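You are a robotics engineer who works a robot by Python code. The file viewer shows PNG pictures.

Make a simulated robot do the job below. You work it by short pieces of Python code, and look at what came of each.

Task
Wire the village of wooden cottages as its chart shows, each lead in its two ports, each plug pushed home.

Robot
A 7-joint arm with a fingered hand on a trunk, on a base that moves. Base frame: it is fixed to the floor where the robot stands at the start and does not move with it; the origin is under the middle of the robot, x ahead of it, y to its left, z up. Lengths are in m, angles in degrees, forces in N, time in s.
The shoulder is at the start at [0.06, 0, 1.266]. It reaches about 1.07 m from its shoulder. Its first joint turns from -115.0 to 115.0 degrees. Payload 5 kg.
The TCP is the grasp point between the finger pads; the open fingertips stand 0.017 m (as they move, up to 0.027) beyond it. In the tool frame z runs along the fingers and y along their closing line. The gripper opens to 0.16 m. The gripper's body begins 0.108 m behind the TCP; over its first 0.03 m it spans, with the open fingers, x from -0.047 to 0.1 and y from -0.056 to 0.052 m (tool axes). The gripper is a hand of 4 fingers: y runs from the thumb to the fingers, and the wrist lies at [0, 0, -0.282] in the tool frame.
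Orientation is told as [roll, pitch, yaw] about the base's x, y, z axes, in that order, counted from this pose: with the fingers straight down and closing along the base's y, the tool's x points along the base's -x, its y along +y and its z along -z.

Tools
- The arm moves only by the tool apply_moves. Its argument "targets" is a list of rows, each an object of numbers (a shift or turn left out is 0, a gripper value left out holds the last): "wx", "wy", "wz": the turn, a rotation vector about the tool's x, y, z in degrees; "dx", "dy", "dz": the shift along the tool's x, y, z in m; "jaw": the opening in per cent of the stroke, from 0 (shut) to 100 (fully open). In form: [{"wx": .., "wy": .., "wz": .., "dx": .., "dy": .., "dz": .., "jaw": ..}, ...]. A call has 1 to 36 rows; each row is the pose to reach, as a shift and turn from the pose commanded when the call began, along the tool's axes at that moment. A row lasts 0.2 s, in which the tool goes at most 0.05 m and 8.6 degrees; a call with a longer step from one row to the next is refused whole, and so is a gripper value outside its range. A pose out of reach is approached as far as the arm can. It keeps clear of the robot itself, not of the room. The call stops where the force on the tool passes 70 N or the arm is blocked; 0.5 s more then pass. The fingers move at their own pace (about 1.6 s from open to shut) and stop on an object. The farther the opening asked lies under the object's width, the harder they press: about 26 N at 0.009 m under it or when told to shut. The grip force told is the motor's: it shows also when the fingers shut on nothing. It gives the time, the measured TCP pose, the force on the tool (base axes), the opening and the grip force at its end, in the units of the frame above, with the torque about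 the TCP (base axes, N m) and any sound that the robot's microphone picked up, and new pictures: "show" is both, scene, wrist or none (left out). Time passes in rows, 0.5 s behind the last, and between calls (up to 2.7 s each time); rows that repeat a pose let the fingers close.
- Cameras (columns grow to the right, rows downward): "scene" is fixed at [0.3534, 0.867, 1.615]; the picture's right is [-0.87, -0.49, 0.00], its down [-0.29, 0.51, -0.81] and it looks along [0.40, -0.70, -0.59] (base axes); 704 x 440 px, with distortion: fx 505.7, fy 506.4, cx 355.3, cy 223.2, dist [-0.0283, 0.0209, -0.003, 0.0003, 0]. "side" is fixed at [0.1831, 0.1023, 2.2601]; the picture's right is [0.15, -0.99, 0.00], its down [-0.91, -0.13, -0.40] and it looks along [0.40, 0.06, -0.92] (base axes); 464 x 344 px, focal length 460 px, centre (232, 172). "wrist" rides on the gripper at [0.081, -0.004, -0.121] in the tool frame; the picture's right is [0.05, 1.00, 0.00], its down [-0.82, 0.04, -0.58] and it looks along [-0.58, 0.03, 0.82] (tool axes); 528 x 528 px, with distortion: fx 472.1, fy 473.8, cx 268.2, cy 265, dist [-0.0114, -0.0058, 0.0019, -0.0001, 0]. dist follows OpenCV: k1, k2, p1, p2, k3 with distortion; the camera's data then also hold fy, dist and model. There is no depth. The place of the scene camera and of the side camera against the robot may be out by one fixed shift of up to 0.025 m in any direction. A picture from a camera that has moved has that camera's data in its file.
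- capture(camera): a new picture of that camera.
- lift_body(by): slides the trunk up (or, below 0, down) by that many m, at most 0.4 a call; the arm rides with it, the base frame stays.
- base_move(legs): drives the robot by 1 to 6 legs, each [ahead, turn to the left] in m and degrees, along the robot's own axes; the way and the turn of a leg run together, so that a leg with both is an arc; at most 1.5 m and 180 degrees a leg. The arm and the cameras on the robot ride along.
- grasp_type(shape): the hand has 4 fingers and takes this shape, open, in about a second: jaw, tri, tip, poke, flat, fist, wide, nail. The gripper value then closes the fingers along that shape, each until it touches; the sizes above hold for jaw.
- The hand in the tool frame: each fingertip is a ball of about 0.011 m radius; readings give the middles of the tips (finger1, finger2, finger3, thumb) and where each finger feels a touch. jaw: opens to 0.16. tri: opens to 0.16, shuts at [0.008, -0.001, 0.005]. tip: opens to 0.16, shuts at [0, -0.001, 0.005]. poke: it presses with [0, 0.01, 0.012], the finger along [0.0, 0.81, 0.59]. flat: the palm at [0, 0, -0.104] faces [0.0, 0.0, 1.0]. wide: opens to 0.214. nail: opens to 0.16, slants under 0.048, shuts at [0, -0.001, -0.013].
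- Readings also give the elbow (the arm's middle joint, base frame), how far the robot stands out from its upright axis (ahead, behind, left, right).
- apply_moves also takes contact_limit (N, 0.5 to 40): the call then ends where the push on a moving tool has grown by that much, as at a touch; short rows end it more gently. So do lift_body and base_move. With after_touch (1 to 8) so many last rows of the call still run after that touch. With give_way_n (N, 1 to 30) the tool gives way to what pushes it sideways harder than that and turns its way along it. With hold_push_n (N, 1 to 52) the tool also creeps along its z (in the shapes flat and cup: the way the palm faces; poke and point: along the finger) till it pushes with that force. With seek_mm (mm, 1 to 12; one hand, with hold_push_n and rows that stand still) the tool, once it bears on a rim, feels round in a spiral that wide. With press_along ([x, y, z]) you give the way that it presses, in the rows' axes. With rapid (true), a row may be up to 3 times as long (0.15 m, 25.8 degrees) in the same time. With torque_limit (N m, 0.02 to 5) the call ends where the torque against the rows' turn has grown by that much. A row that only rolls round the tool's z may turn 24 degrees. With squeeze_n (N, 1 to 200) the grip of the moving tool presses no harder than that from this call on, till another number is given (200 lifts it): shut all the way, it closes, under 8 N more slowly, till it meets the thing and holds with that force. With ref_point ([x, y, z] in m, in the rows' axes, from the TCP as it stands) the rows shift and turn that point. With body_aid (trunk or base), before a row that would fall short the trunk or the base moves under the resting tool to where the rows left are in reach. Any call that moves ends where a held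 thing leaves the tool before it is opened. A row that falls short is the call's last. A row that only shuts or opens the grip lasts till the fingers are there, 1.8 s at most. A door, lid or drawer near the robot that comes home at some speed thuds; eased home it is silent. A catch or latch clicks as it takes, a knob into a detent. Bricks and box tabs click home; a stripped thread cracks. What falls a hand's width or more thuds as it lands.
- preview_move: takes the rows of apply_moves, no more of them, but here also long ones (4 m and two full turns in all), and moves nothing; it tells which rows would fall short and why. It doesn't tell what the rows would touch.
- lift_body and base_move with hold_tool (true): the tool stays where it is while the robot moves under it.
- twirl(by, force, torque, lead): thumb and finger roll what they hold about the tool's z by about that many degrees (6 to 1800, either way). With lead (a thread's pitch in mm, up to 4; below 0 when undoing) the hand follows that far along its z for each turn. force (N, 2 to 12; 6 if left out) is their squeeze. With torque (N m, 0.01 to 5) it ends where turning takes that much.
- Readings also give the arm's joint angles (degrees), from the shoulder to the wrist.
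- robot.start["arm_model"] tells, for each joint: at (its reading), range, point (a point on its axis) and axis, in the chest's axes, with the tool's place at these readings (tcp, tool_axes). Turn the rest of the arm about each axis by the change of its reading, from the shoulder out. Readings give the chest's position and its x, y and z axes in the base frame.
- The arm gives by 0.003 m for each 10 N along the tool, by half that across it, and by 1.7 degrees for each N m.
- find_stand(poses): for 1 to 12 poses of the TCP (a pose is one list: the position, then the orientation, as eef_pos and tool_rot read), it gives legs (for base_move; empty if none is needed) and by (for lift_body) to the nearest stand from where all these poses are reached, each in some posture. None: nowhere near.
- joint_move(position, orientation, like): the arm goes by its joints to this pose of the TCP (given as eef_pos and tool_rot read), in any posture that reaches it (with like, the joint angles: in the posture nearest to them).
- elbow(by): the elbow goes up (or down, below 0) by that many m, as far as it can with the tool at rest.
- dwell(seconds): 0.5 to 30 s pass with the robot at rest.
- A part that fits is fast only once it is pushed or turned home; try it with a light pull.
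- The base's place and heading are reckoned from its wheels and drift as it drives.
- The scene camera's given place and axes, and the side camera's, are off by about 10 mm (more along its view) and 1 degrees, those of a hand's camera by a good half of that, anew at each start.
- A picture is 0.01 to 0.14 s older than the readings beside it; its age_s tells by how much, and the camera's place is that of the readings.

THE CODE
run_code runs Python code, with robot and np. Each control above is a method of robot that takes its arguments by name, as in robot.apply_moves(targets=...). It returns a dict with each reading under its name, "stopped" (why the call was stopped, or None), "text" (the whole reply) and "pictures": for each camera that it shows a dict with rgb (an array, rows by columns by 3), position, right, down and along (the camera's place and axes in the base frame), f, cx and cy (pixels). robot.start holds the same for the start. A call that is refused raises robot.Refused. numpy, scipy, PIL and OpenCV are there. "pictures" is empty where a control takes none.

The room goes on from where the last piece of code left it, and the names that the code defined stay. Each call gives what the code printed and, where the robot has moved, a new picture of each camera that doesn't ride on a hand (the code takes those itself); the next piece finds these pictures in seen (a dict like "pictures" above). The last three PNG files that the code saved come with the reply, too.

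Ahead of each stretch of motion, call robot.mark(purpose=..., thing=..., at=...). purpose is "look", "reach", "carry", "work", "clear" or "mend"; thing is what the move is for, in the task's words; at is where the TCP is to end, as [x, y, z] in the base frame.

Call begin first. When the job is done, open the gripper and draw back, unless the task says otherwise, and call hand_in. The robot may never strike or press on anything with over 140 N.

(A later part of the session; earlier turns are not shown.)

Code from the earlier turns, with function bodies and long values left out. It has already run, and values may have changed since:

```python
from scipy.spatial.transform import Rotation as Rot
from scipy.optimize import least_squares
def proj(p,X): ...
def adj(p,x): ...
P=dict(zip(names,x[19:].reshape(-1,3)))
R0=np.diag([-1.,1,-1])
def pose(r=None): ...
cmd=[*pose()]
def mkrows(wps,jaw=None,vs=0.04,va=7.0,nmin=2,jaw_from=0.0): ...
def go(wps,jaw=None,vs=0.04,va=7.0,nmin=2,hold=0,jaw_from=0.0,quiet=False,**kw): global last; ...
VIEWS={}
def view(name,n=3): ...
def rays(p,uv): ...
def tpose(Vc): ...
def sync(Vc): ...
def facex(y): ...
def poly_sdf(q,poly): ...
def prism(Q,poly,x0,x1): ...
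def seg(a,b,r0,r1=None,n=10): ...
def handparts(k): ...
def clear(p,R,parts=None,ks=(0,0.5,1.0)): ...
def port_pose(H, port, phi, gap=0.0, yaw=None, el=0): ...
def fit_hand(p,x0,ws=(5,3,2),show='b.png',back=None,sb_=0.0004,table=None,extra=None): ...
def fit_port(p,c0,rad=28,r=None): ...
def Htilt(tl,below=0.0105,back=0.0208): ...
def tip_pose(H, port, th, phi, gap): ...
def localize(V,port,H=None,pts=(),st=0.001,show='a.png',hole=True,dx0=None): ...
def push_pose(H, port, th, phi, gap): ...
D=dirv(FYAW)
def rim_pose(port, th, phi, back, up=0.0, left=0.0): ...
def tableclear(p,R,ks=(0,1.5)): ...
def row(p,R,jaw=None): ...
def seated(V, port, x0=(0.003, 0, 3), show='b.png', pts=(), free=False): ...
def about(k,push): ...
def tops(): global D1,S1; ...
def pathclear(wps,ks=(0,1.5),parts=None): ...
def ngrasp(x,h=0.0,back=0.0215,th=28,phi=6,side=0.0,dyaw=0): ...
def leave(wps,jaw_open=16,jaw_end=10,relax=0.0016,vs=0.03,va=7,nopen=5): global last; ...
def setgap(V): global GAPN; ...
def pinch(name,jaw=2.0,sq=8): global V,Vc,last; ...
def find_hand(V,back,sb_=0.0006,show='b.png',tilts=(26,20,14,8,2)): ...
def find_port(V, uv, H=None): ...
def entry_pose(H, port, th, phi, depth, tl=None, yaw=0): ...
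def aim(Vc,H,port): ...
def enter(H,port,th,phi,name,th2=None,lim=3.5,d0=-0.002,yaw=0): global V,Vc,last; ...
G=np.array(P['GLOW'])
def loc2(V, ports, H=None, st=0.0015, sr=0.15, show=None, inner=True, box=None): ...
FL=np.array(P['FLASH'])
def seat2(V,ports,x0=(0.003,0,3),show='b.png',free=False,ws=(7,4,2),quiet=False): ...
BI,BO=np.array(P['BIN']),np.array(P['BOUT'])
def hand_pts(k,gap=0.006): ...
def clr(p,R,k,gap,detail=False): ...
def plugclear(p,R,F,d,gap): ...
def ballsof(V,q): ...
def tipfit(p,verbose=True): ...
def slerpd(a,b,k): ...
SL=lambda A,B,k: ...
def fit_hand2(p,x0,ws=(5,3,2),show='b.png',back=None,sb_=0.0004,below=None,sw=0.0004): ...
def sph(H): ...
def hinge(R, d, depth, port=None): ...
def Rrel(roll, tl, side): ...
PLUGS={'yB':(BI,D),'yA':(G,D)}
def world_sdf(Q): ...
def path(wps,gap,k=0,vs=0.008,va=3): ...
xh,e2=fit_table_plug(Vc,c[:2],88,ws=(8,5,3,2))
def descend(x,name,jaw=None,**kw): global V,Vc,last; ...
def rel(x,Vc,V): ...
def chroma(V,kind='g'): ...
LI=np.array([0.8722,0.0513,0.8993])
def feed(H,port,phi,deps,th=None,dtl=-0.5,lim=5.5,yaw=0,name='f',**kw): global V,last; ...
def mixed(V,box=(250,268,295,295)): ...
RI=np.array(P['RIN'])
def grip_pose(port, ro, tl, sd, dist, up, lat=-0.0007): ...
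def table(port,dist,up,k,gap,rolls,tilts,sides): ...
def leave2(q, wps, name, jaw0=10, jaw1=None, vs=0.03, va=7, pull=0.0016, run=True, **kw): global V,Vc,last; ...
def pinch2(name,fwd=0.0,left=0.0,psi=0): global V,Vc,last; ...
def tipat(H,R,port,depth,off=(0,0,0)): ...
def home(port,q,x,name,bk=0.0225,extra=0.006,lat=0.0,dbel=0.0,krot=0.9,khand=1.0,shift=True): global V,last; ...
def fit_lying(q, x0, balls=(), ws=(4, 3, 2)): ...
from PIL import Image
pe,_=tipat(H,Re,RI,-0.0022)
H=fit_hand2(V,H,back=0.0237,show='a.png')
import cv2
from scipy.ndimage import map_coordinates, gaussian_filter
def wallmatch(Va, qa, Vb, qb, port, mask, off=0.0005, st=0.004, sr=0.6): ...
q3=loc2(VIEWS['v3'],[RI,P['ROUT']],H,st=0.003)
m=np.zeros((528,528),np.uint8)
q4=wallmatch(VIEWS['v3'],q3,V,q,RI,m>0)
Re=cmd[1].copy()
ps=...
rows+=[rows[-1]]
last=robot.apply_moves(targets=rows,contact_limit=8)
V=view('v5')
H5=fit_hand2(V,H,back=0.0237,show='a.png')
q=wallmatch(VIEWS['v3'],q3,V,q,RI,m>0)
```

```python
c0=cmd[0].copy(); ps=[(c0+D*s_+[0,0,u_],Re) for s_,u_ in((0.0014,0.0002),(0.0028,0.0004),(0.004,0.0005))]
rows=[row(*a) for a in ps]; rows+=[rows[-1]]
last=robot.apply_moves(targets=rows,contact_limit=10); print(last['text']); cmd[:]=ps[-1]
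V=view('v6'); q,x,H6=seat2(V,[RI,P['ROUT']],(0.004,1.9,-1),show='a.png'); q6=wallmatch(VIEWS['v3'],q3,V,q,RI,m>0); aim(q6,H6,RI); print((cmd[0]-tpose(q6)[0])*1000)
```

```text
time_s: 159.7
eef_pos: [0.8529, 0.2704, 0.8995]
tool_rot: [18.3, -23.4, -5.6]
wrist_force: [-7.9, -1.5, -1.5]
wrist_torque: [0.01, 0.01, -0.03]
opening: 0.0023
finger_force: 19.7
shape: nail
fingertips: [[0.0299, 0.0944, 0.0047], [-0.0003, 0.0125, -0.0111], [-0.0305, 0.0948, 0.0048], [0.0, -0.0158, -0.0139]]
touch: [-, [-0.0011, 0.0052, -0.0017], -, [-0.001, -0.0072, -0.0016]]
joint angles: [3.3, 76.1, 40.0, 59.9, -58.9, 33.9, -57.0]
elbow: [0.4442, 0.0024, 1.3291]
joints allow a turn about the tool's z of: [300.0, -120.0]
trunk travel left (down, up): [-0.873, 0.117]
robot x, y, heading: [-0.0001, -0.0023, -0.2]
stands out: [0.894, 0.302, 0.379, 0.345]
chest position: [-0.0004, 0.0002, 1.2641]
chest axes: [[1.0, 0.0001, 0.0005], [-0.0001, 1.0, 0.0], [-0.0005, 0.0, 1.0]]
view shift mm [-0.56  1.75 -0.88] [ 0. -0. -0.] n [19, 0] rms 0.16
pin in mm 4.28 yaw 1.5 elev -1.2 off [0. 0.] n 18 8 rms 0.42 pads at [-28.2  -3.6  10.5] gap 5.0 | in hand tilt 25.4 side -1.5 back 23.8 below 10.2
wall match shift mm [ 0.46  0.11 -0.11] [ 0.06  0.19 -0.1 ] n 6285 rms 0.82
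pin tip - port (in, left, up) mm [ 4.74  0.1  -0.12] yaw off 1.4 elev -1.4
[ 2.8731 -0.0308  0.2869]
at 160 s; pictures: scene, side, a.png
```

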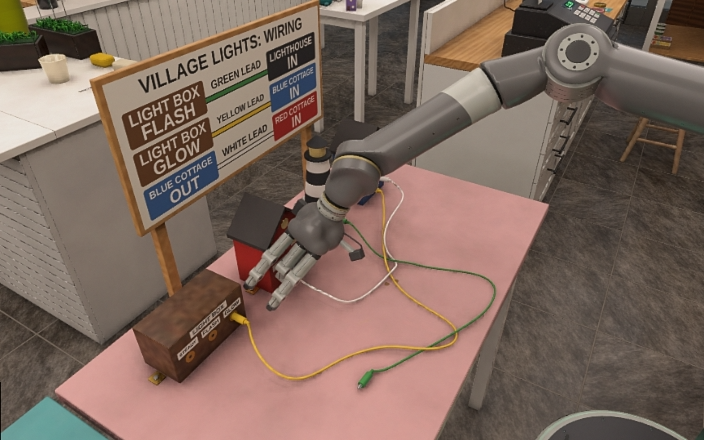

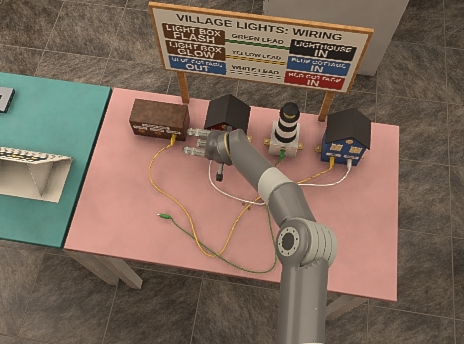

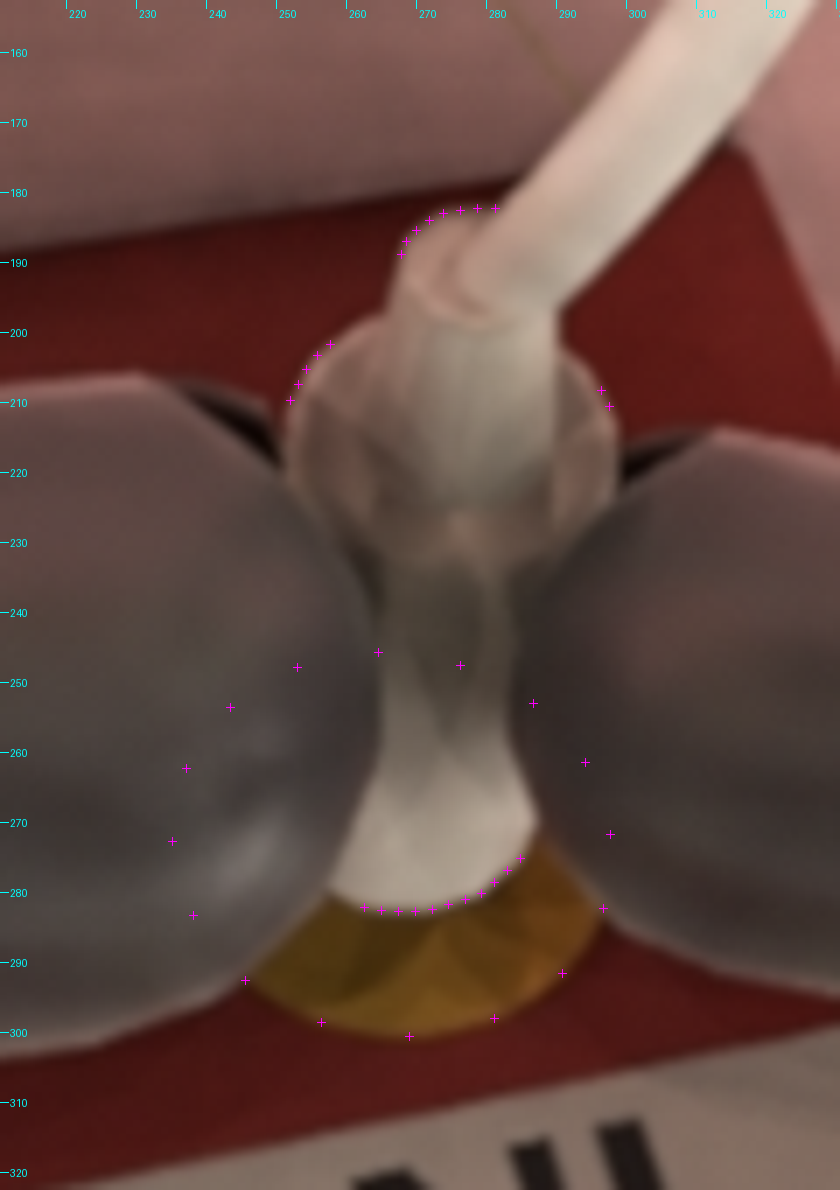

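```python
p,R=tpose(q6)
print([clr(p,R,k,0.016,True)[:2] for k in (1.5,1,0.5,0)])
g1=grip_pose(RI,20,26,-4,0.0280,0.0065); g2=grip_pose(RI,21,29.5,-5,0.0275,0.0005)
for g in (g1,g2): print([clr(*g,k,0.016,True)[:2] for k in (1.5,0.7,0)])
sv=list(cmd); leave2(q6,[g1,g2],'v7',pull=-0.0029,vs=0.004,va=2.5,run=False) if False else None
cmd[:]=(p,R); print(path([g1,g2],0.016)); print(robot.preview_move(targets=mkrows([g1,g2],vs=0.004,va=2.5))['text']); cmd[:]=sv
print('home',[clr(*grip_pose(RI,21,29.5,-5,0.0225,0.0005),k,0.010,True)[:2] for k in (1.5,1,0.5)])
```

```text
[[('f3-redroof', 3.6), ('f3-box', 12.0)], [('f3-box', 4.5), ('f3-redroof', 7.2)], [('f3-box', -1.6), ('f3-redroof', 11.3)], [('f3-box', -0.2), ('th-red', 14.4)]]
[[('f3-redroof', 6.7), ('f3-box', 11.6)], [('f3-box', 2.1), ('f3-redroof', 11.9)], [('f3-box', 5.3), ('th-red', 14.1)]]
[[('f3-box', 10.4), ('f3-redroof', 11.4)], [('f3-box', 2.3), ('th-red', 13.4)], [('f3-box', 5.8), ('th-red', 13.4)]]
[('f3-box', 2.3), ('f3-box', 5.1), ('f3-box', 5.9), ('f3-box', 5.7)]
every row is in reach
fingertips at the last pose, as now bent (base frame): [[0.825, 0.367, 0.907], [0.851, 0.281, 0.904], [0.878, 0.361, 0.936], [0.851, 0.254, 0.896]]
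home [[('f3-redroof', 6.7), ('th-red', 8.6)], [('f3-box', 3.6), ('th-red', 8.6)], [('f3-box', -1.4), ('th-red', 8.6)]]
at 160 s; pictures: scene, side
```

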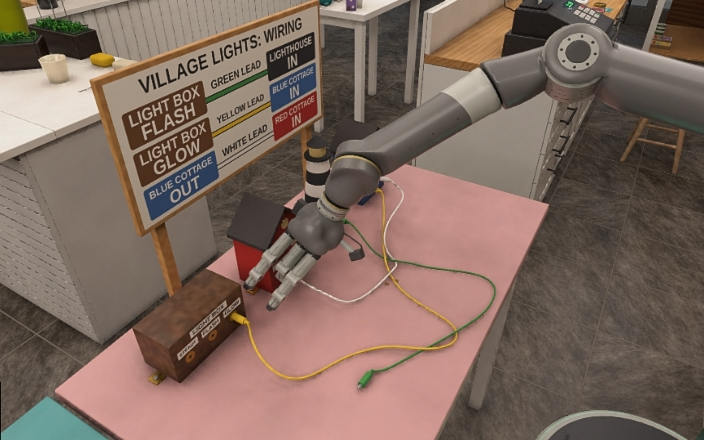

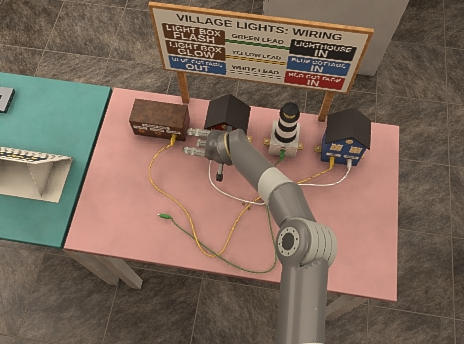

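```python
for ro in (21,23,25):
  for tl in (29.5,32):
    for sd in (-4,-6):
        print(ro,tl,sd,[clr(*grip_pose(RI,ro,tl,sd,0.0225,0.0005),k,0.010) for k in (1.5,1,0.7,0.5,0.3,0)])
def rollabout(pose_,port,ang):
    Q=Rot.from_rotvec(D*np.radians(ang)).as_matrix(); return port+Q@(pose_[0]-port),Q@pose_[1]
for a in (1.5,3,4): print(a,[clr(*rollabout((p,R),RI,a),k,0.016) for k in (1.5,1,0.7,0.5,0.3,0)])
```

```text
21 29.5 -4 [('f3-redroof', 5.6), ('f3-box', 4.0), ('f3-box', 0.2), ('f3-box', -1.8), ('f3-box', -2.4), ('f3-box', 0.7)]
21 29.5 -6 [('f3-redroof', 7.9), ('f3-box', 3.4), ('f3-box', 0.6), ('f3-box', -0.5), ('f3-box', -0.1), ('f3-box', 3.6)]
21 32 -4 [('f3-redroof', 7.8), ('f3-box', 4.5), ('f3-box', 0.7), ('f3-box', -1.1), ('f3-box', -1.3), ('f3-box', 2.0)]
21 32 -6 [('th-red', 8.4), ('f3-box', 4.0), ('f3-box', 1.2), ('f3-box', 0.3), ('f3-box', 1.0), ('f3-box', 4.8)]
23 29.5 -4 [('f3-redroof', 4.4), ('f3-box', 5.5), ('f3-box', 2.0), ('f3-box', 0.7), ('f3-box', 1.1), ('f3-box', 4.5)]
23 29.5 -6 [('f3-redroof', 6.7), ('f3-box', 5.0), ('f3-box', 2.2), ('f3-box', 1.7), ('f3-box', 2.8), ('f3-box', 6.7)]
23 32 -4 [('f3-redroof', 6.4), ('f3-box', 6.1), ('f3-box', 2.6), ('f3-box', 1.6), ('f3-box', 2.3), ('f3-box', 5.8)]
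23 32 -6 [('th-red', 8.4), ('f3-box', 5.6), ('f3-box', 3.0), ('f3-box', 2.8), ('f3-box', 4.0), ('f3-box', 8.0)]
25 29.5 -4 [('f3-redroof', 3.2), ('f3-redroof', 5.4), ('f3-box', 4.3), ('f3-box', 3.9), ('f3-box', 4.9), ('f3-box', 8.5)]
25 29.5 -6 [('f3-redroof', 5.6), ('f3-box', 6.6), ('f3-box', 4.5), ('f3-box', 4.7), ('f3-box', 6.3), ('th-red', 8.3)]
25 32 -4 [('f3-redroof', 5.1), ('f3-redroof', 7.3), ('f3-box', 5.2), ('f3-box', 5.0), ('f3-box', 6.1), ('th-red', 9.0)]
25 32 -6 [('f3-redroof', 7.4), ('f3-box', 7.3), ('f3-box', 5.5), ('f3-box', 5.9), ('f3-box', 7.5), ('th-red', 8.4)]
1.5 [('f3-redroof', 2.7), ('f3-box', 5.6), ('f3-box', 1.8), ('f3-box', -0.1), ('f3-box', -0.4), ('f3-box', 2.5)]
3 [('f3-redroof', 1.6), ('f3-redroof', 5.3), ('f3-box', 3.2), ('f3-box', 2.0), ('f3-box', 2.3), ('f3-box', 5.5)]
4 [('f3-redroof', 1.1), ('f3-redroof', 4.8), ('f3-box', 4.4), ('f3-box', 3.6), ('f3-box', 4.2), ('f3-box', 7.5)]
at 160 s; pictures: none, as the robot has not moved
```

```python
g1=grip_pose(RI,22,26.5,-4,0.0282,0.0070); g2=grip_pose(RI,24,31,-5,0.0275,0.0005)
robot.mark(purpose="work",thing="white lead's second plug: firm grip for the push home",at=[float(v) for v in g2[0].round(3)])
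w0=rollabout((p+D*0.0003,R),RI,1.5); w1=rollabout((p+D*0.0003,R),RI,3.0)
mid=((g1[0]+g2[0])/2,SL(g1[1],g2[1],0.5))
rows=[row(*w0,jaw=10),row(*w1,jaw=10),row(*g1,jaw=10),row(*mid,jaw=10),row(*g2,jaw=10)]
last=robot.apply_moves(targets=rows); print(last['text']); cmd[:]=g2
V=view('v7'); q,x,H7=seat2(V,[RI,P['ROUT']],(0.004,0,3),show='a.png'); Image.fromarray(V['rgb']).save('c.png')
```

```text
time_s: 161.2
eef_pos: [0.8549, 0.2742, 0.8919]
tool_rot: [27.6, -30.6, -9.9]
wrist_force: [0.2, -0.8, -0.9]
wrist_torque: [0.07, 0.02, 0.06]
opening: 0.0163
finger_force: 0.1
shape: nail
fingertips: [[0.0298, 0.1238, -0.0135], [0.0006, 0.019, -0.0122], [-0.0298, 0.1234, -0.0138], [0.0001, -0.0204, -0.0136]]
joint angles: [5.7, 74.3, 35.7, 69.6, -63.7, 12.0, -38.6]
elbow: [0.4423, -0.0159, 1.3352]
joints allow a turn about the tool's z of: [320.0, -140.0]
trunk travel left (down, up): [-0.873, 0.117]
robot x, y, heading: [0.0, -0.0023, -0.2]
stands out: [0.88, 0.302, 0.401, 0.345]
chest position: [0.0006, 0.0004, 1.2611]
chest axes: [[1.0, 0.0, -0.0002], [0.0, 1.0, 0.0], [0.0002, 0.0, 1.0]]
view shift mm [-0.18  1.69 -0.75] [ 0.22  0.   -0.01] n [37, 32] rms 0.22
pin in mm 4.15 yaw 0.7 elev -1.5 off [-0.  0.] n 56 11 rms 0.62 pads at [-27.4   0.9   1.1] gap 16.9 | in hand tilt 33.2 side -5.4 back 22.4 below -0.3
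at 161 s; pictures: scene, side, a.png, c.png
```

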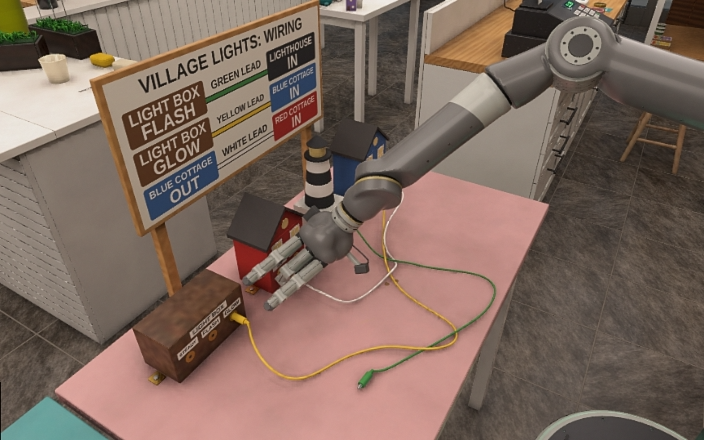

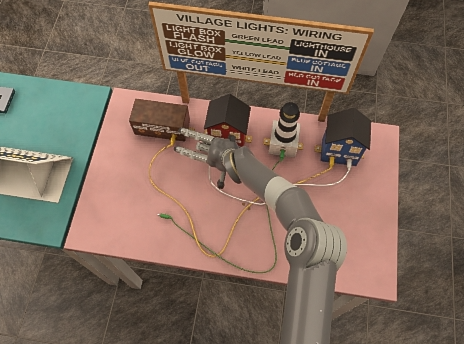

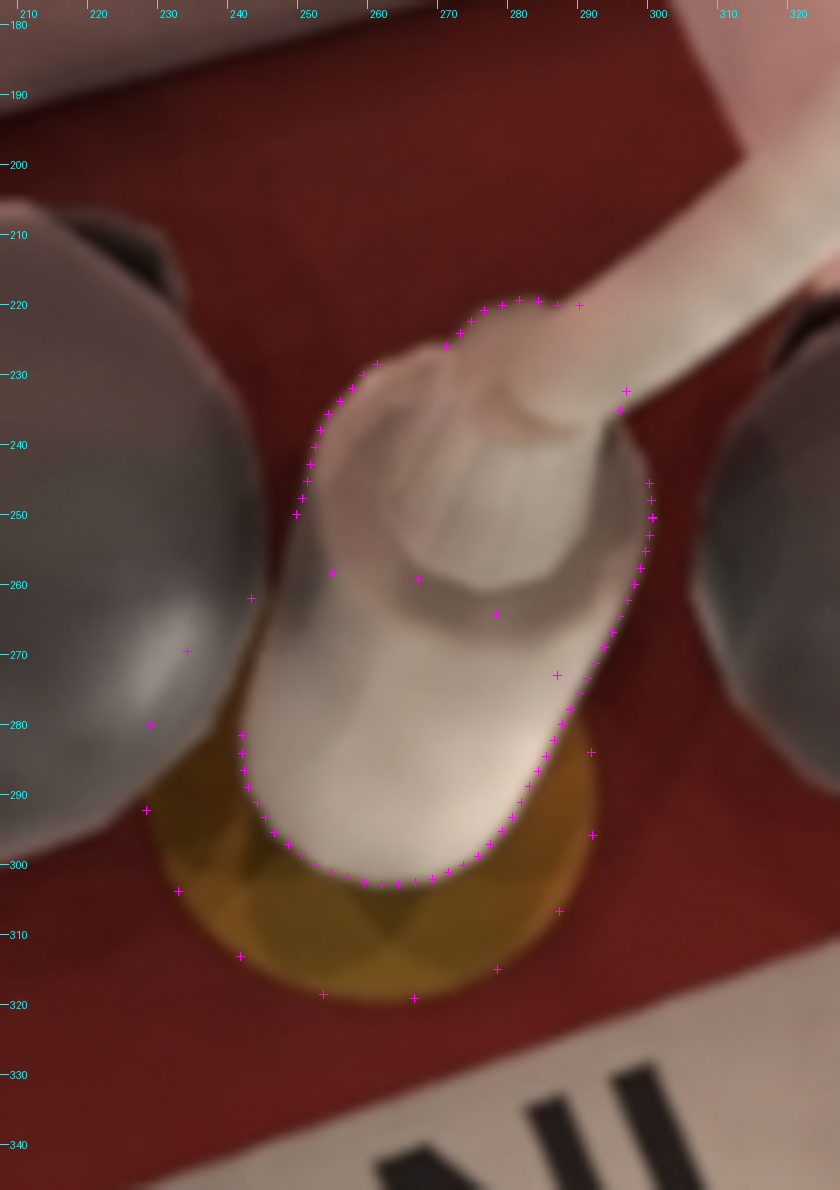

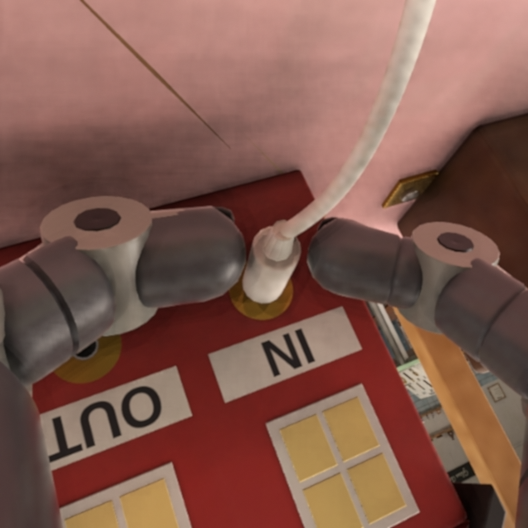

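```python
robot.mark(purpose="work",thing="white lead's second plug: push home in red cottage IN",at=[0.861,0.274,0.892])
home(RI,q,x,'v8',bk=0.0226,extra=0.0065,krot=0.7,khand=1.0,shift=False)
q,x,H8=seat2(V,[RI,P['ROUT']],(0.009,0,0),show='a.png')
```

```text
shift before closing mm [-0.1 -1.  -0.2]
at home [[('f3-box', 5.1), ('th-red', 7.7), ('f3-redroof', 10.4)], [('f3-redroof', 7.0), ('th-red', 7.7), ('f2-red', 11.1)]]
time_s: 163.1
eef_pos: [0.8613, 0.2759, 0.8916]
tool_rot: [27.7, -31.6, -10.4]
wrist_force: [-12.8, -1.3, -0.2]
wrist_torque: [0.01, -0.09, -0.1]
opening: 0.009
finger_force: 25.6
shape: nail
fingertips: [[0.0303, 0.0963, 0.0047], [0.0002, 0.0131, -0.0139], [-0.0303, 0.0973, 0.0048], [0.0003, -0.0159, -0.0163]]
touch: [-, [-0.0003, 0.0063, -0.0152], -, [-0.0014, -0.0072, -0.0148]]
joint angles: [4.6, 74.9, 34.5, 68.1, -63.7, 11.0, -37.2]
elbow: [0.4432, -0.0054, 1.3318]
joints allow a turn about the tool's z of: [320.0, -140.0]
trunk travel left (down, up): [-0.873, 0.117]
robot x, y, heading: [-0.0001, -0.0023, -0.2]
stands out: [0.898, 0.302, 0.384, 0.345]
chest position: [-0.0015, -0.0006, 1.2621]
chest axes: [[1.0, 0.0002, 0.0008], [-0.0002, 1.0, -0.0001], [-0.0008, 0.0001, 1.0]]
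heard: snap
view shift mm [-1.12  0.69 -1.24] [ 0.14 -0.   -0.03] n [28, 26] rms 0.38
pin in mm 8.14 yaw 1.8 elev -2.8 off [-0. -0.] n 28 9 rms 0.64 pads at [-20.5   1.   -1. ] gap 8.7 | in hand tilt 35.9 side -4.7 back 19.4 below -2.9
at 163 s; pictures: scene, side, a.png
```

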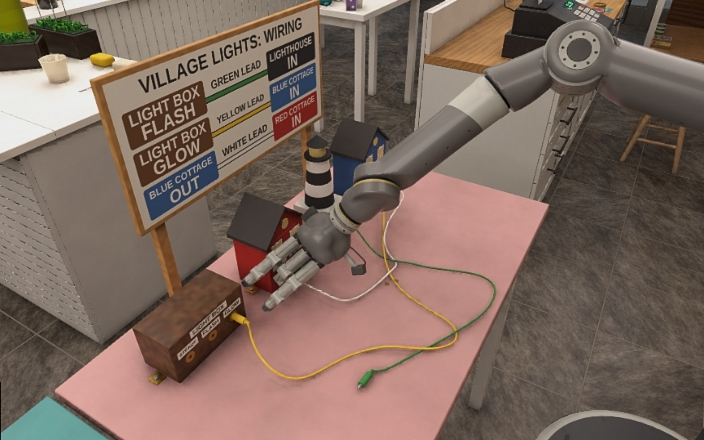

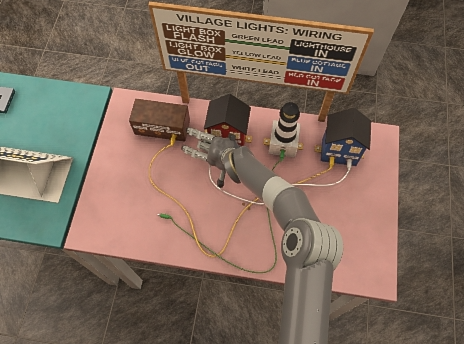

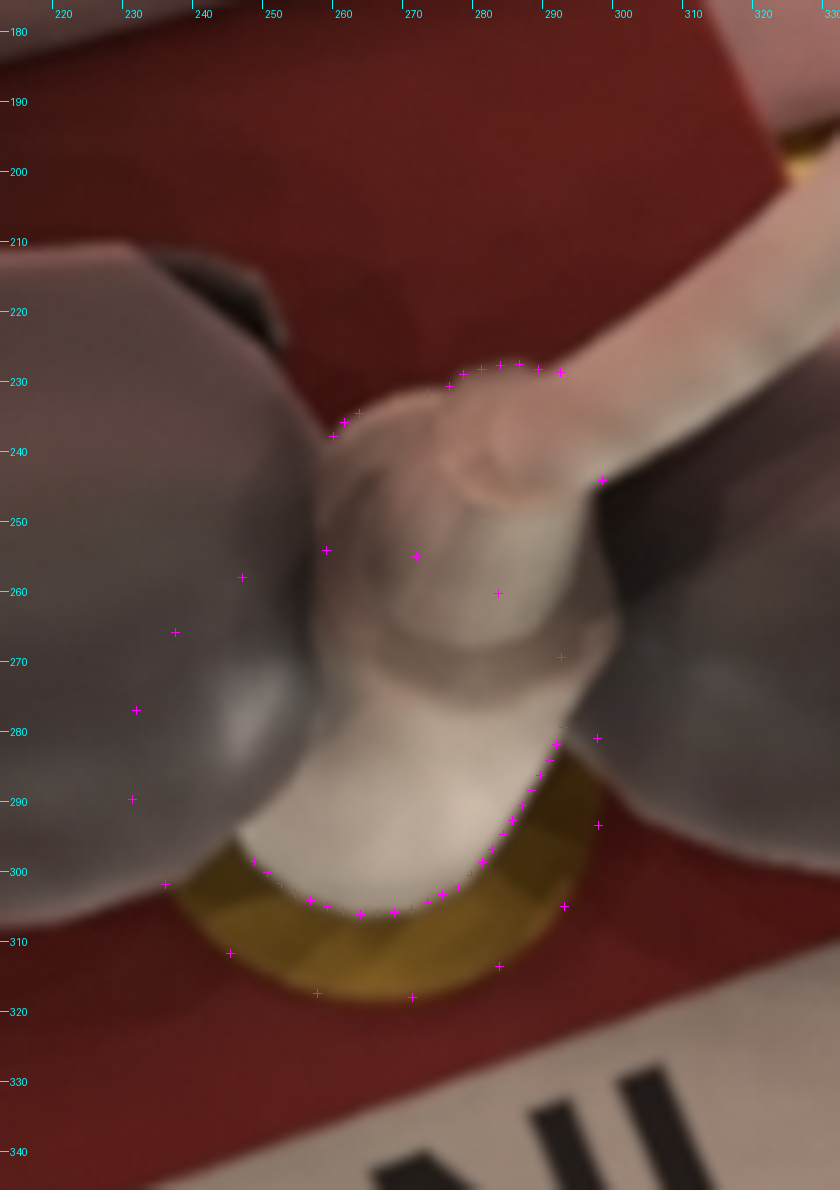

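```python
pre=(cmd[0]-tpose(q)[0])@D; print('preload mm',pre*1000)
robot.mark(purpose="work",thing="white lead's second plug: light pull check",at=[0.859,0.275,0.892])
go([(cmd[0]-D*(min(pre,0.0052)+0.0018),cmd[1])],vs=0.004,hold=2)
V=view('v9'); q,x,H9=seat2(V,[RI,P['ROUT']],(0.0085,1,-2),show='a.png')
```

```text
preload mm 4.3560985896256526
4 rows time_s: 164.0
eef_pos: [0.8608, 0.2739, 0.8908]
tool_rot: [27.7, -31.7, -10.4]
wrist_force: [-0.5, 0.2, 0.5]
mean force: [-0.79, 0.93, -0.08]
wrist_torque: [-0.04, -0.01, -0.01]
opening: 0.008
finger_force: 26.1
shape: nail
fingertips: [[0.0306, 0.0955, 0.0038], [-0.0003, 0.0133, -0.013], [-0.0302, 0.0964, 0.004], [-0.0002, -0.0162, -0.0149]]
touch: [-, [0.0, 0.0058, -0.0136], -, [-0.0014, -0.007, -0.0155]]
joint angles: [4.2, 74.1, 33.4, 69.0, -63.5, 10.0, -35.9]
elbow: [0.4406, -0.006, 1.3402]
joints allow a turn about the tool's z of: [320.0, -140.0]
trunk travel left (down, up): [-0.873, 0.117]
robot x, y, heading: [0.0002, -0.0023, -0.2]
stands out: [0.897, 0.302, 0.383, 0.345]
chest position: [0.0007, 0.0007, 1.2621]
chest axes: [[1.0, -0.0003, -0.0002], [0.0003, 1.0, -0.0002], [0.0002, 0.0002, 1.0]]
err mm [ 0.9002 -0.4536  0.7575]
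view shift mm [ 0.08  1.22 -0.61] [ 0.16 -0.   -0.01] n [29, 29] rms 0.38
pin in mm 8.04 yaw 2.0 elev -2.8 off [-0. -0.] n 27 9 rms 0.56 pads at [-21.3   0.5  -0.4] gap 8.8 | in hand tilt 36.1 side -4.6 back 20.2 below -2.3
at 164 s; pictures: scene, side, a.png
```

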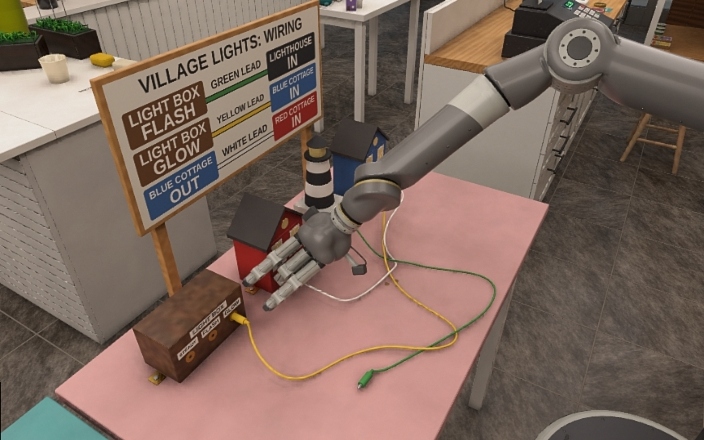

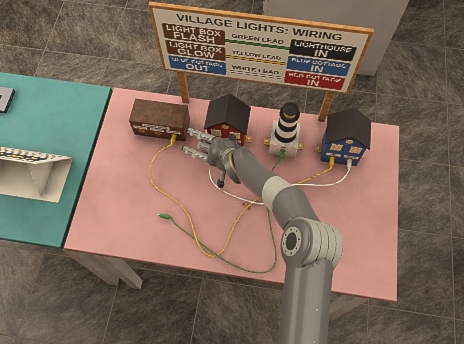

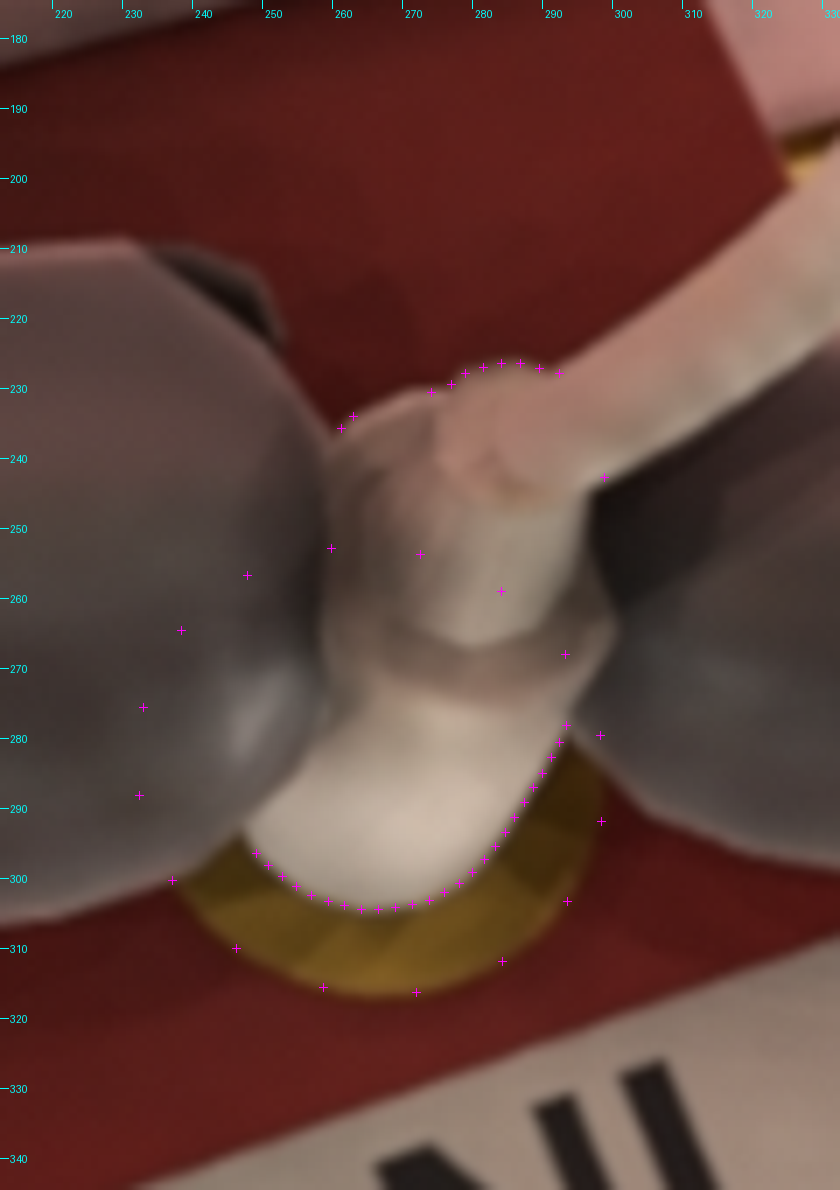

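```python
go([(cmd[0]-D*0.002,cmd[1])],vs=0.004,hold=2)
V=view('v10'); q,x,H9=seat2(V,[RI,P['ROUT']],(0.0085,1,-2),show='a.png')
for nm,ports in (('g10',[LI]),('g11',[LI]),('w9',[BO]),('w10',[BO]),('a18',[G,FL]),('a19',[G,FL])):
    try:
        print(nm,VIEWS[nm]['tcp']); seat2(VIEWS[nm],ports,(0.0085,0,0),show=None)
    except Exception as e: print(e)
```

```text
4 rows time_s: 164.9
eef_pos: [0.8607, 0.274, 0.8908]
tool_rot: [27.7, -31.7, -10.4]
wrist_force: [5.6, 0.3, 0.4]
mean force: [4.34, 0.28, -0.15]
wrist_torque: [-0.04, 0.03, 0.06]
opening: 0.007
finger_force: 26.4
shape: nail
fingertips: [[0.0306, 0.0955, 0.0038], [-0.0003, 0.0133, -0.013], [-0.0302, 0.0964, 0.004], [-0.0002, -0.0162, -0.0149]]
touch: [-, [0.0003, 0.0062, -0.0143], -, [-0.0017, -0.0073, -0.0142]]
joint angles: [4.2, 73.9, 33.2, 69.3, -63.5, 9.8, -35.7]
elbow: [0.4424, -0.0074, 1.3361]
joints allow a turn about the tool's z of: [320.0, -140.0]
trunk travel left (down, up): [-0.873, 0.117]
robot x, y, heading: [0.0, -0.0023, -0.2]
stands out: [0.896, 0.302, 0.383, 0.345]
chest position: [0.001, 0.0008, 1.2621]
chest axes: [[1.0, -0.0001, -0.0006], [0.0001, 1.0, -0.0002], [0.0006, 0.0002, 1.0]]
err mm [ 2.8    -0.3798  0.7575]
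view shift mm [0.3  0.89 0.2 ] [ 0.17 -0.   -0.01] n [28, 26] rms 0.41
pin in mm 8.08 yaw 2.3 elev -2.6 off [-0. -0.] n 25 9 rms 0.62 pads at [-22.    0.3  -0. ] gap 7.9 | in hand tilt 36.0 side -4.3 back 21.0 below -1.9
g10 [0.8556 0.0549 0.8855]
view shift mm [-0.31 -0.41 -0.44] [ 0.  0. -0.] n [46] rms 0.2
pin in mm 9.57 yaw -0.5 elev -0.8 off [-0.  0.] n 40 11 rms 0.67 pads at [-21.1   0.8  -1.8] gap 7.0 | in hand tilt 13.0 side 0.2 back 21.7 below -2.3
g11 [0.8542 0.0564 0.8858]
view shift mm [-0.31  1.57  0.39] [0. 0. 0.] n [41] rms 0.14
pin in mm 8.88 yaw 0.3 elev -3.3 off [-0.  0.] n 40 11 rms 0.7 pads at [-21.9   0.9  -0.6] gap 7.5 | in hand tilt 15.6 side 0.1 back 21.7 below -2.6
w9 [ 0.8531 -0.1645  0.8882]
view shift mm [ 0.33  0.12 -1.78] [-0.   -0.01 -0.01] n [33] rms 0.37
pin in mm 8.89 yaw 0.7 elev -2.3 off [-0. -0.] n 31 8 rms 0.71 pads at [-20.4   0.7  -1.1] gap 8.4 | in hand tilt 32.5 side -7.6 back 20.1 below -2.5
w10 [ 0.8528 -0.1645  0.8896]
view shift mm [ 0.19  0.4  -0.76] [-0.   -0.   -0.01] n [30] rms 0.19
pin in mm 9.09 yaw -0.0 elev -1.9 off [-0. -0.] n 30 8 rms 0.8 pads at [-22.   -0.2  -0.6] gap 6.8 | in hand tilt 31.9 side -8.1 back 22.1 below -1.6
a18 [0.8667 0.4247 0.8895]
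view shift mm [0.01 0.51 0.08] [-0.09  0.01 -0.1 ] n [27, 61] rms 0.93
pin in mm 9.38 yaw -2.0 elev -0.4 off [-0. -0.] n 27 9 rms 0.53 pads at [-15.4  -0.   -4.2] gap -0.1 | in hand tilt 23.3 side -5.7 back 16.0 below -2.5
a19 [0.8665 0.4231 0.8904]
view shift mm [ 0.32  1.13 -0.25] [ 0.06  0.09 -0.05] n [26, 72] rms 0.96
pin in mm 8.65 yaw 1.4 elev -2.4 off [-0. -0.] n 26 9 rms 0.61 pads at [-16.5  -1.   -2.4] gap 2.9 | in hand tilt 27.2 side -4.6 back 16.1 below -2.3
at 165 s; pictures: scene, side, a.png
```

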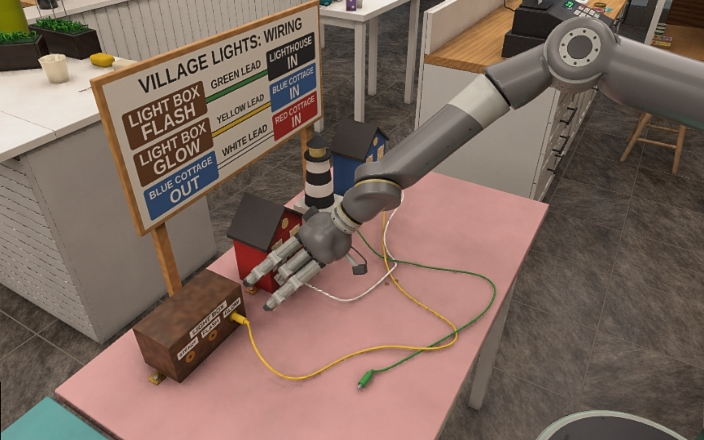

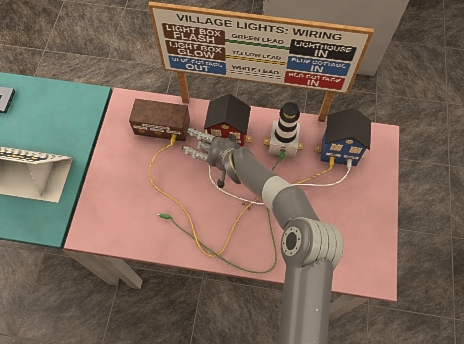

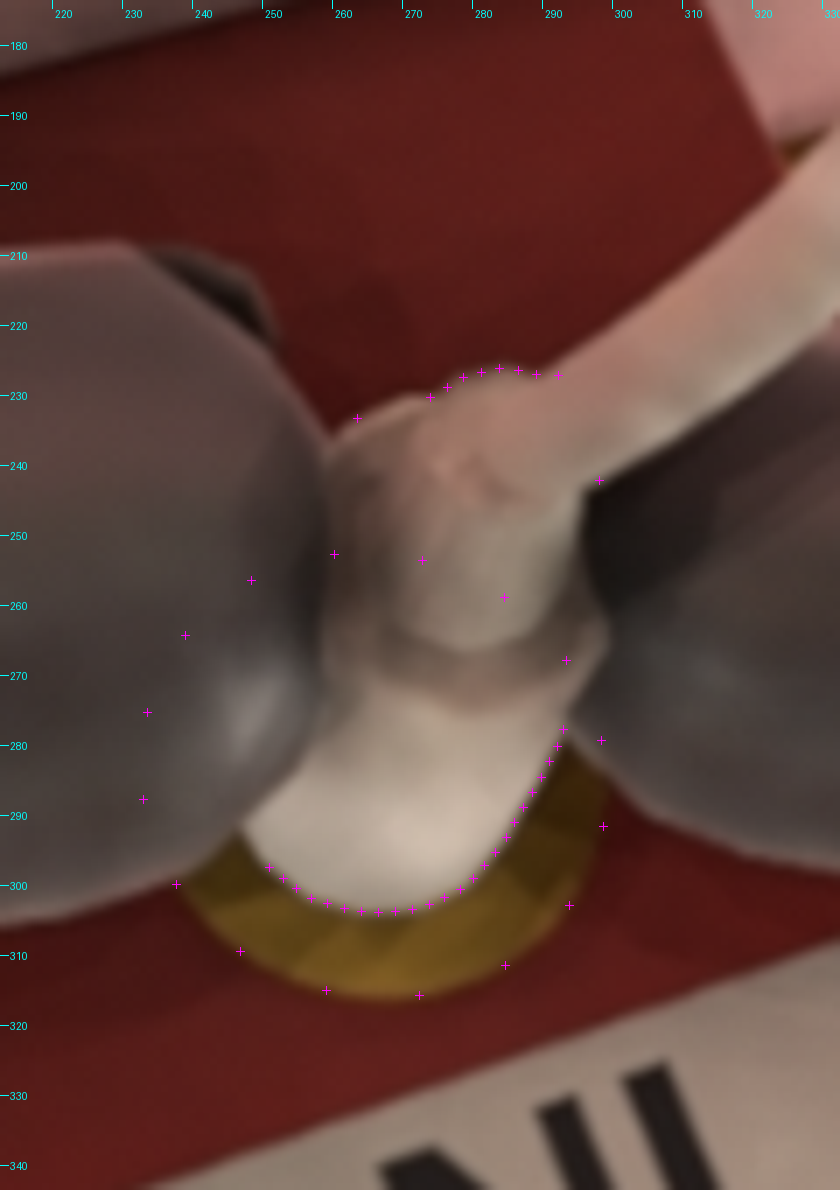

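```python
qv10=q
PLUGS['wB']=(RI,D)
Hn=Htilt(26,below=0.0102,back=0.0243); Hn[4]=-0.5
print('entry, pin 4.3 in: held k=1.5 gap 5 / open k=0.5 gap 13 / open k=0')
for tl in (24,28):
  Hn=Htilt(tl,below=0.0102,back=0.0243)
  for sd in (-3,-5,-8):
    print(tl,sd)
    for ro in (-8,-4,0,4,8,14,20):
        pp=tipat(Hn,Rrel(ro,tl,sd),FL,0.0043)
        print('   ',ro,clr(*pp,1.5,0.005,True)[:2],clr(*pp,0.5,0.013,True)[:2],clr(*pp,0,0.013,True)[:2])
```

```text
entry, pin 4.3 in: held k=1.5 gap 5 / open k=0.5 gap 13 / open k=0
24 -3
    -8 [('f3-box', -5.5), ('f1-table', -2.4)] [('f1-table', 6.3), ('th-yA', 9.2)] [('th-yA', 9.2), ('f1-table', 11.8)]
    -4 [('f3-box', -5.8), ('f1-table', 4.0)] [('th-yA', 5.9), ('f3-box', 8.0)] [('th-yA', 5.9), ('f3-box', 12.9)]
    0 [('f3-box', -6.5), ('th-yA', 4.8)] [('th-yA', 2.6), ('f3-box', 6.7)] [('th-yA', 2.6), ('f3-box', 11.7)]
    4 [('f3-box', -7.4), ('th-yA', 1.8)] [('th-yA', -0.6), ('f3-box', 5.2)] [('th-yA', -0.6), ('f3-box', 10.8)]
    8 [('f3-box', -8.5), ('th-yA', -1.0)] [('th-yA', -3.8), ('f3-box', 3.7)] [('th-yA', -3.8), ('f3-box', 10.3)]
    14 [('f3-box', -10.0), ('th-yA', -4.8)] [('th-yA', -8.0), ('f3-box', 2.0)] [('th-yA', -8.0), ('f3-box', 10.6)]
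    20 [('f3-box', -11.8), ('th-yA', -8.3)] [('th-yA', -11.0), ('f3-box', 2.3)] [('th-yA', -11.0), ('f3-box', 12.7)]
24 -5
    -8 [('f3-box', -3.7), ('f1-table', -2.1)] [('f1-table', 6.6), ('th-yA', 8.6)] [('th-yA', 8.6), ('f1-table', 12.1)]
    -4 [('f3-box', -3.8), ('f1-table', 4.1)] [('th-yA', 5.2), ('f3-box', 10.7)] [('th-yA', 5.2), ('th-box', 14.8)]
    0 [('f3-box', -4.3), ('th-yA', 3.9)] [('th-yA', 1.8), ('f3-box', 9.4)] [('th-yA', 1.8), ('f3-box', 14.4)]
    4 [('f3-box', -5.0), ('th-yA', 0.8)] [('th-yA', -1.5), ('f3-box', 8.1)] [('th-yA', -1.5), ('f3-box', 13.5)]
    8 [('f3-box', -5.9), ('th-yA', -2.1)] [('th-yA', -4.8), ('f3-box', 6.6)] [('th-yA', -4.8), ('f3-box', 12.9)]
    14 [('f3-box', -7.4), ('th-yA', -6.2)] [('th-yA', -9.5), ('f3-box', 4.8)] [('th-yA', -9.5), ('f3-box', 12.8)]
    20 [('th-yA', -10.1), ('f3-box', -8.7)] [('th-yA', -12.8), ('f3-box', 4.5)] [('th-yA', -12.8), ('f3-box', 14.4)]
24 -8
    -8 [('f1-table', -1.6), ('f3-box', -0.9)] [('f1-table', 7.1), ('th-yA', 8.0)] [('th-yA', 8.0), ('th-box', 12.4)]
    -4 [('f3-box', -0.7), ('f1-table', 4.4)] [('th-yA', 4.5), ('th-box', 12.4)] [('th-yA', 4.5), ('th-box', 12.4)]
    0 [('f3-box', -0.8), ('th-yA', 2.9)] [('th-yA', 1.0), ('th-box', 12.4)] [('th-yA', 1.0), ('th-box', 12.4)]
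    4 [('f3-box', -1.3), ('th-yA', -0.3)] [('th-yA', -2.5), ('f3-box', 12.4)] [('th-yA', -2.5), ('th-box', 12.4)]
    8 [('th-yA', -3.4), ('f3-box', -2.0)] [('th-yA', -5.9), ('f3-box', 11.1)] [('th-yA', -5.9), ('th-box', 12.4)]
    14 [('th-yA', -7.8), ('f3-box', -3.2)] [('th-yA', -10.9), ('f3-box', 9.2)] [('th-yA', -10.9), ('th-box', 12.4)]
    20 [('th-yA', -12.6), ('f3-box', -3.7)] [('th-yA', -15.1), ('f3-box', 8.4)] [('th-yA', -15.1), ('th-box', 12.4)]
28 -3
    -8 [('f3-box', -5.0), ('f1-table', -3.7)] [('f1-table', 4.6), ('th-yA', 9.0)] [('th-yA', 9.0), ('f1-table', 9.9)]
    -4 [('f3-box', -5.4), ('f1-table', 2.7)] [('th-yA', 5.7), ('f3-box', 10.2)] [('th-yA', 5.7), ('th-box', 15.7)]
    0 [('f3-box', -6.2), ('th-yA', 4.6)] [('th-yA', 2.4), ('f3-box', 8.7)] [('th-yA', 2.4), ('f3-box', 14.2)]
    4 [('f3-box', -7.2), ('th-yA', 1.7)] [('th-yA', -0.8), ('f3-box', 7.0)] [('th-yA', -0.8), ('f3-box', 13.1)]
    8 [('f3-box', -8.3), ('th-yA', -1.0)] [('th-yA', -3.8), ('f3-box', 5.2)] [('th-yA', -3.8), ('f3-box', 12.2)]
    14 [('f3-box', -10.4), ('th-yA', -4.8)] [('th-yA', -7.9), ('f3-box', 3.1)] [('th-yA', -7.9), ('f3-box', 12.0)]
    20 [('f3-box', -12.3), ('th-yA', -8.4)] [('th-yA', -11.3), ('f3-box', 3.3)] [('th-yA', -11.3), ('f3-box', 13.9)]
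28 -5
    -8 [('f1-table', -3.4), ('f3-box', -3.4)] [('f1-table', 4.9), ('th-yA', 8.3)] [('th-yA', 8.3), ('f1-table', 10.2)]
    -4 [('f3-box', -3.6), ('f1-table', 2.8)] [('th-yA', 4.9), ('f1-table', 12.5)] [('th-yA', 4.9), ('th-box', 15.0)]
    0 [('f3-box', -4.2), ('th-yA', 3.7)] [('th-yA', 1.6), ('f3-box', 11.3)] [('th-yA', 1.6), ('th-box', 15.0)]
    4 [('f3-box', -5.0), ('th-yA', 0.7)] [('th-yA', -1.8), ('f3-box', 9.7)] [('th-yA', -1.8), ('th-box', 15.0)]
    8 [('f3-box', -6.0), ('th-yA', -2.3)] [('th-yA', -5.0), ('f3-box', 8.0)] [('th-yA', -5.0), ('f3-box', 14.7)]
    14 [('f3-box', -7.8), ('th-yA', -6.2)] [('th-yA', -9.4), ('f3-box', 5.8)] [('th-yA', -9.4), ('f3-box', 14.2)]
    20 [('th-yA', -9.6), ('f3-box', -8.9)] [('th-yA', -12.3), ('f3-box', 5.3)] [('th-yA', -12.3), ('th-box', 15.0)]
28 -8
    -8 [('f1-table', -3.0), ('f3-box', -0.7)] [('f1-table', 5.4), ('th-yA', 7.7)] [('th-yA', 7.7), ('f1-table', 10.7)]
    -4 [('f3-box', -0.7), ('f1-table', 3.0)] [('th-yA', 4.2), ('f1-table', 12.7)] [('th-yA', 4.2), ('th-box', 13.1)]
    0 [('f3-box', -0.9), ('th-yA', 2.6)] [('th-yA', 0.7), ('th-box', 13.1)] [('th-yA', 0.7), ('th-box', 13.1)]
    4 [('f3-box', -1.5), ('th-yA', -0.6)] [('th-yA', -2.8), ('th-box', 13.1)] [('th-yA', -2.8), ('th-box', 13.1)]
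    8 [('th-yA', -3.7), ('f3-box', -2.3)] [('th-yA', -6.3), ('f3-box', 12.4)] [('th-yA', -6.3), ('th-box', 13.1)]
    14 [('th-yA', -8.1), ('f3-box', -3.5)] [('th-yA', -11.2), ('f3-box', 10.1)] [('th-yA', -11.2), ('th-box', 13.1)]
    20 [('th-yA', -12.4), ('f3-box', -3.9)] [('th-yA', -15.2), ('f3-box', 9.1)] [('th-yA', -15.2), ('th-box', 13.1)]
at 165 s; pictures: none, as the robot has not moved
```

```python
print(robot.start.get('stands_out') if 'stands_out' in robot.start else [k for k in robot.start.keys()])
print([l for l in robot.start['text'].split('\n') if 'stands' in l])
def rpy(R): return Rot.from_matrix(R@R0.T).as_euler('xyz',degrees=True)
print(rpy(pose()[1]))
sv=list(cmd)
for tl in (22,26,30):
    Hn=Htilt(tl,below=0.0102,back=0.025); pp=tipat(Hn,Rrel(-3,tl,-8),FL,0.012)
    w=pp[0]+pp[1]@np.array([0,0,-0.282]); print(tl,pp[0],'wrist dist',np.linalg.norm(w-[0.06,0,1.264]).round(3),np.linalg.norm(w-[0.13,0,1.264]).round(3))
    print(robot.preview_move(targets=[row(*pp)])['text'][:400])
p_,R_=pose(); print('now',np.linalg.norm(p_+R_@np.array([0,0,-0.282])-[0.06,0,1.264]))
for nm in ('a18','v6'):
    print(nm,np.linalg.norm(VIEWS[nm]['tcp']+VIEWS[nm]['Rt']@np.array([0,0,-0.282])-[0.06,0,1.264]))
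poses=[]
for a in (tipat(Hn,Rrel(-3,22,-8),FL,0.012),grip_pose(FL,-6,24,-11,0.016,0.001),ngrasp(xh,0,back=0.025,th=32,phi=7)):
    poses.append([float(v) for v in np.r_[a[0],rpy(a[1])]])
print(robot.find_stand(poses=poses)['text']); print(xh)
```

```text
['stopped', 'text', 'time_s', 'eef_pos', 'tool_rot', 'wrist_force', 'wrist_torque', 'opening', 'finger_force', 'shape', 'fingertips', 'joint angles', 'elbow', 'trunk travel left (down, up)', 'robot x, y, heading', 'stands out', 'chest position', 'chest axes', 'pictures', 'arm_model']
['stands out: [0.532, 0.302, 0.345, 0.349]']
[ 27.7 -31.7 -10.4]
22 [0.8616 0.4685 0.8982] wrist dist 0.846 0.79
would fall short: row 1 (row 1: the arm is stretched; short by 0.061 m and 9.0 degrees; no clear posture reaches the last pose from here; it does with the base 0.2 m ahead and 0.0 to the left; with body_aid the robot looks for a place from which the rows are in reach)
fingertips at the last pose, as now bent (base frame): [[0.823, 0.558, 0.878], [0.855, 0.481, 0.909], [0.879, 0.567, 0.9], [0.858, 
26 [0.8624 0.4687 0.8986] wrist dist 0.832 0.776
would fall short: row 1 (row 1: the arm is stretched; short by 0.05 m and 7.0 degrees; no clear posture reaches the last pose from here; it does with the base 0.2 m ahead and 0.0 to the left; with body_aid the robot looks for a place from which the rows are in reach)
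fingertips at the last pose, as now bent (base frame): [[0.825, 0.558, 0.877], [0.855, 0.481, 0.909], [0.879, 0.567, 0.902], [0.858,
30 [0.8632 0.4688 0.899 ] wrist dist 0.818 0.763
would fall short: row 1 (row 1: the arm is stretched; short by 0.038 m and 5.0 degrees; no clear posture reaches the last pose from here; it does with the base 0.2 m ahead and 0.0 to the left; with body_aid the robot looks for a place from which the rows are in reach)
fingertips at the last pose, as now bent (base frame): [[0.827, 0.558, 0.875], [0.855, 0.481, 0.909], [0.879, 0.567, 0.905], [0.858
now 0.6886342444420915
a18 0.7557404361535901
v6 0.7151914800210508
legs: [[0.0, 18.4], [0.2372, 0.0], [0.0, -18.4]]
by: 0.0
[ 0.6081  0.3946 85.9662  0.0064  0.0282]
at 165 s; pictures: scene, side
```

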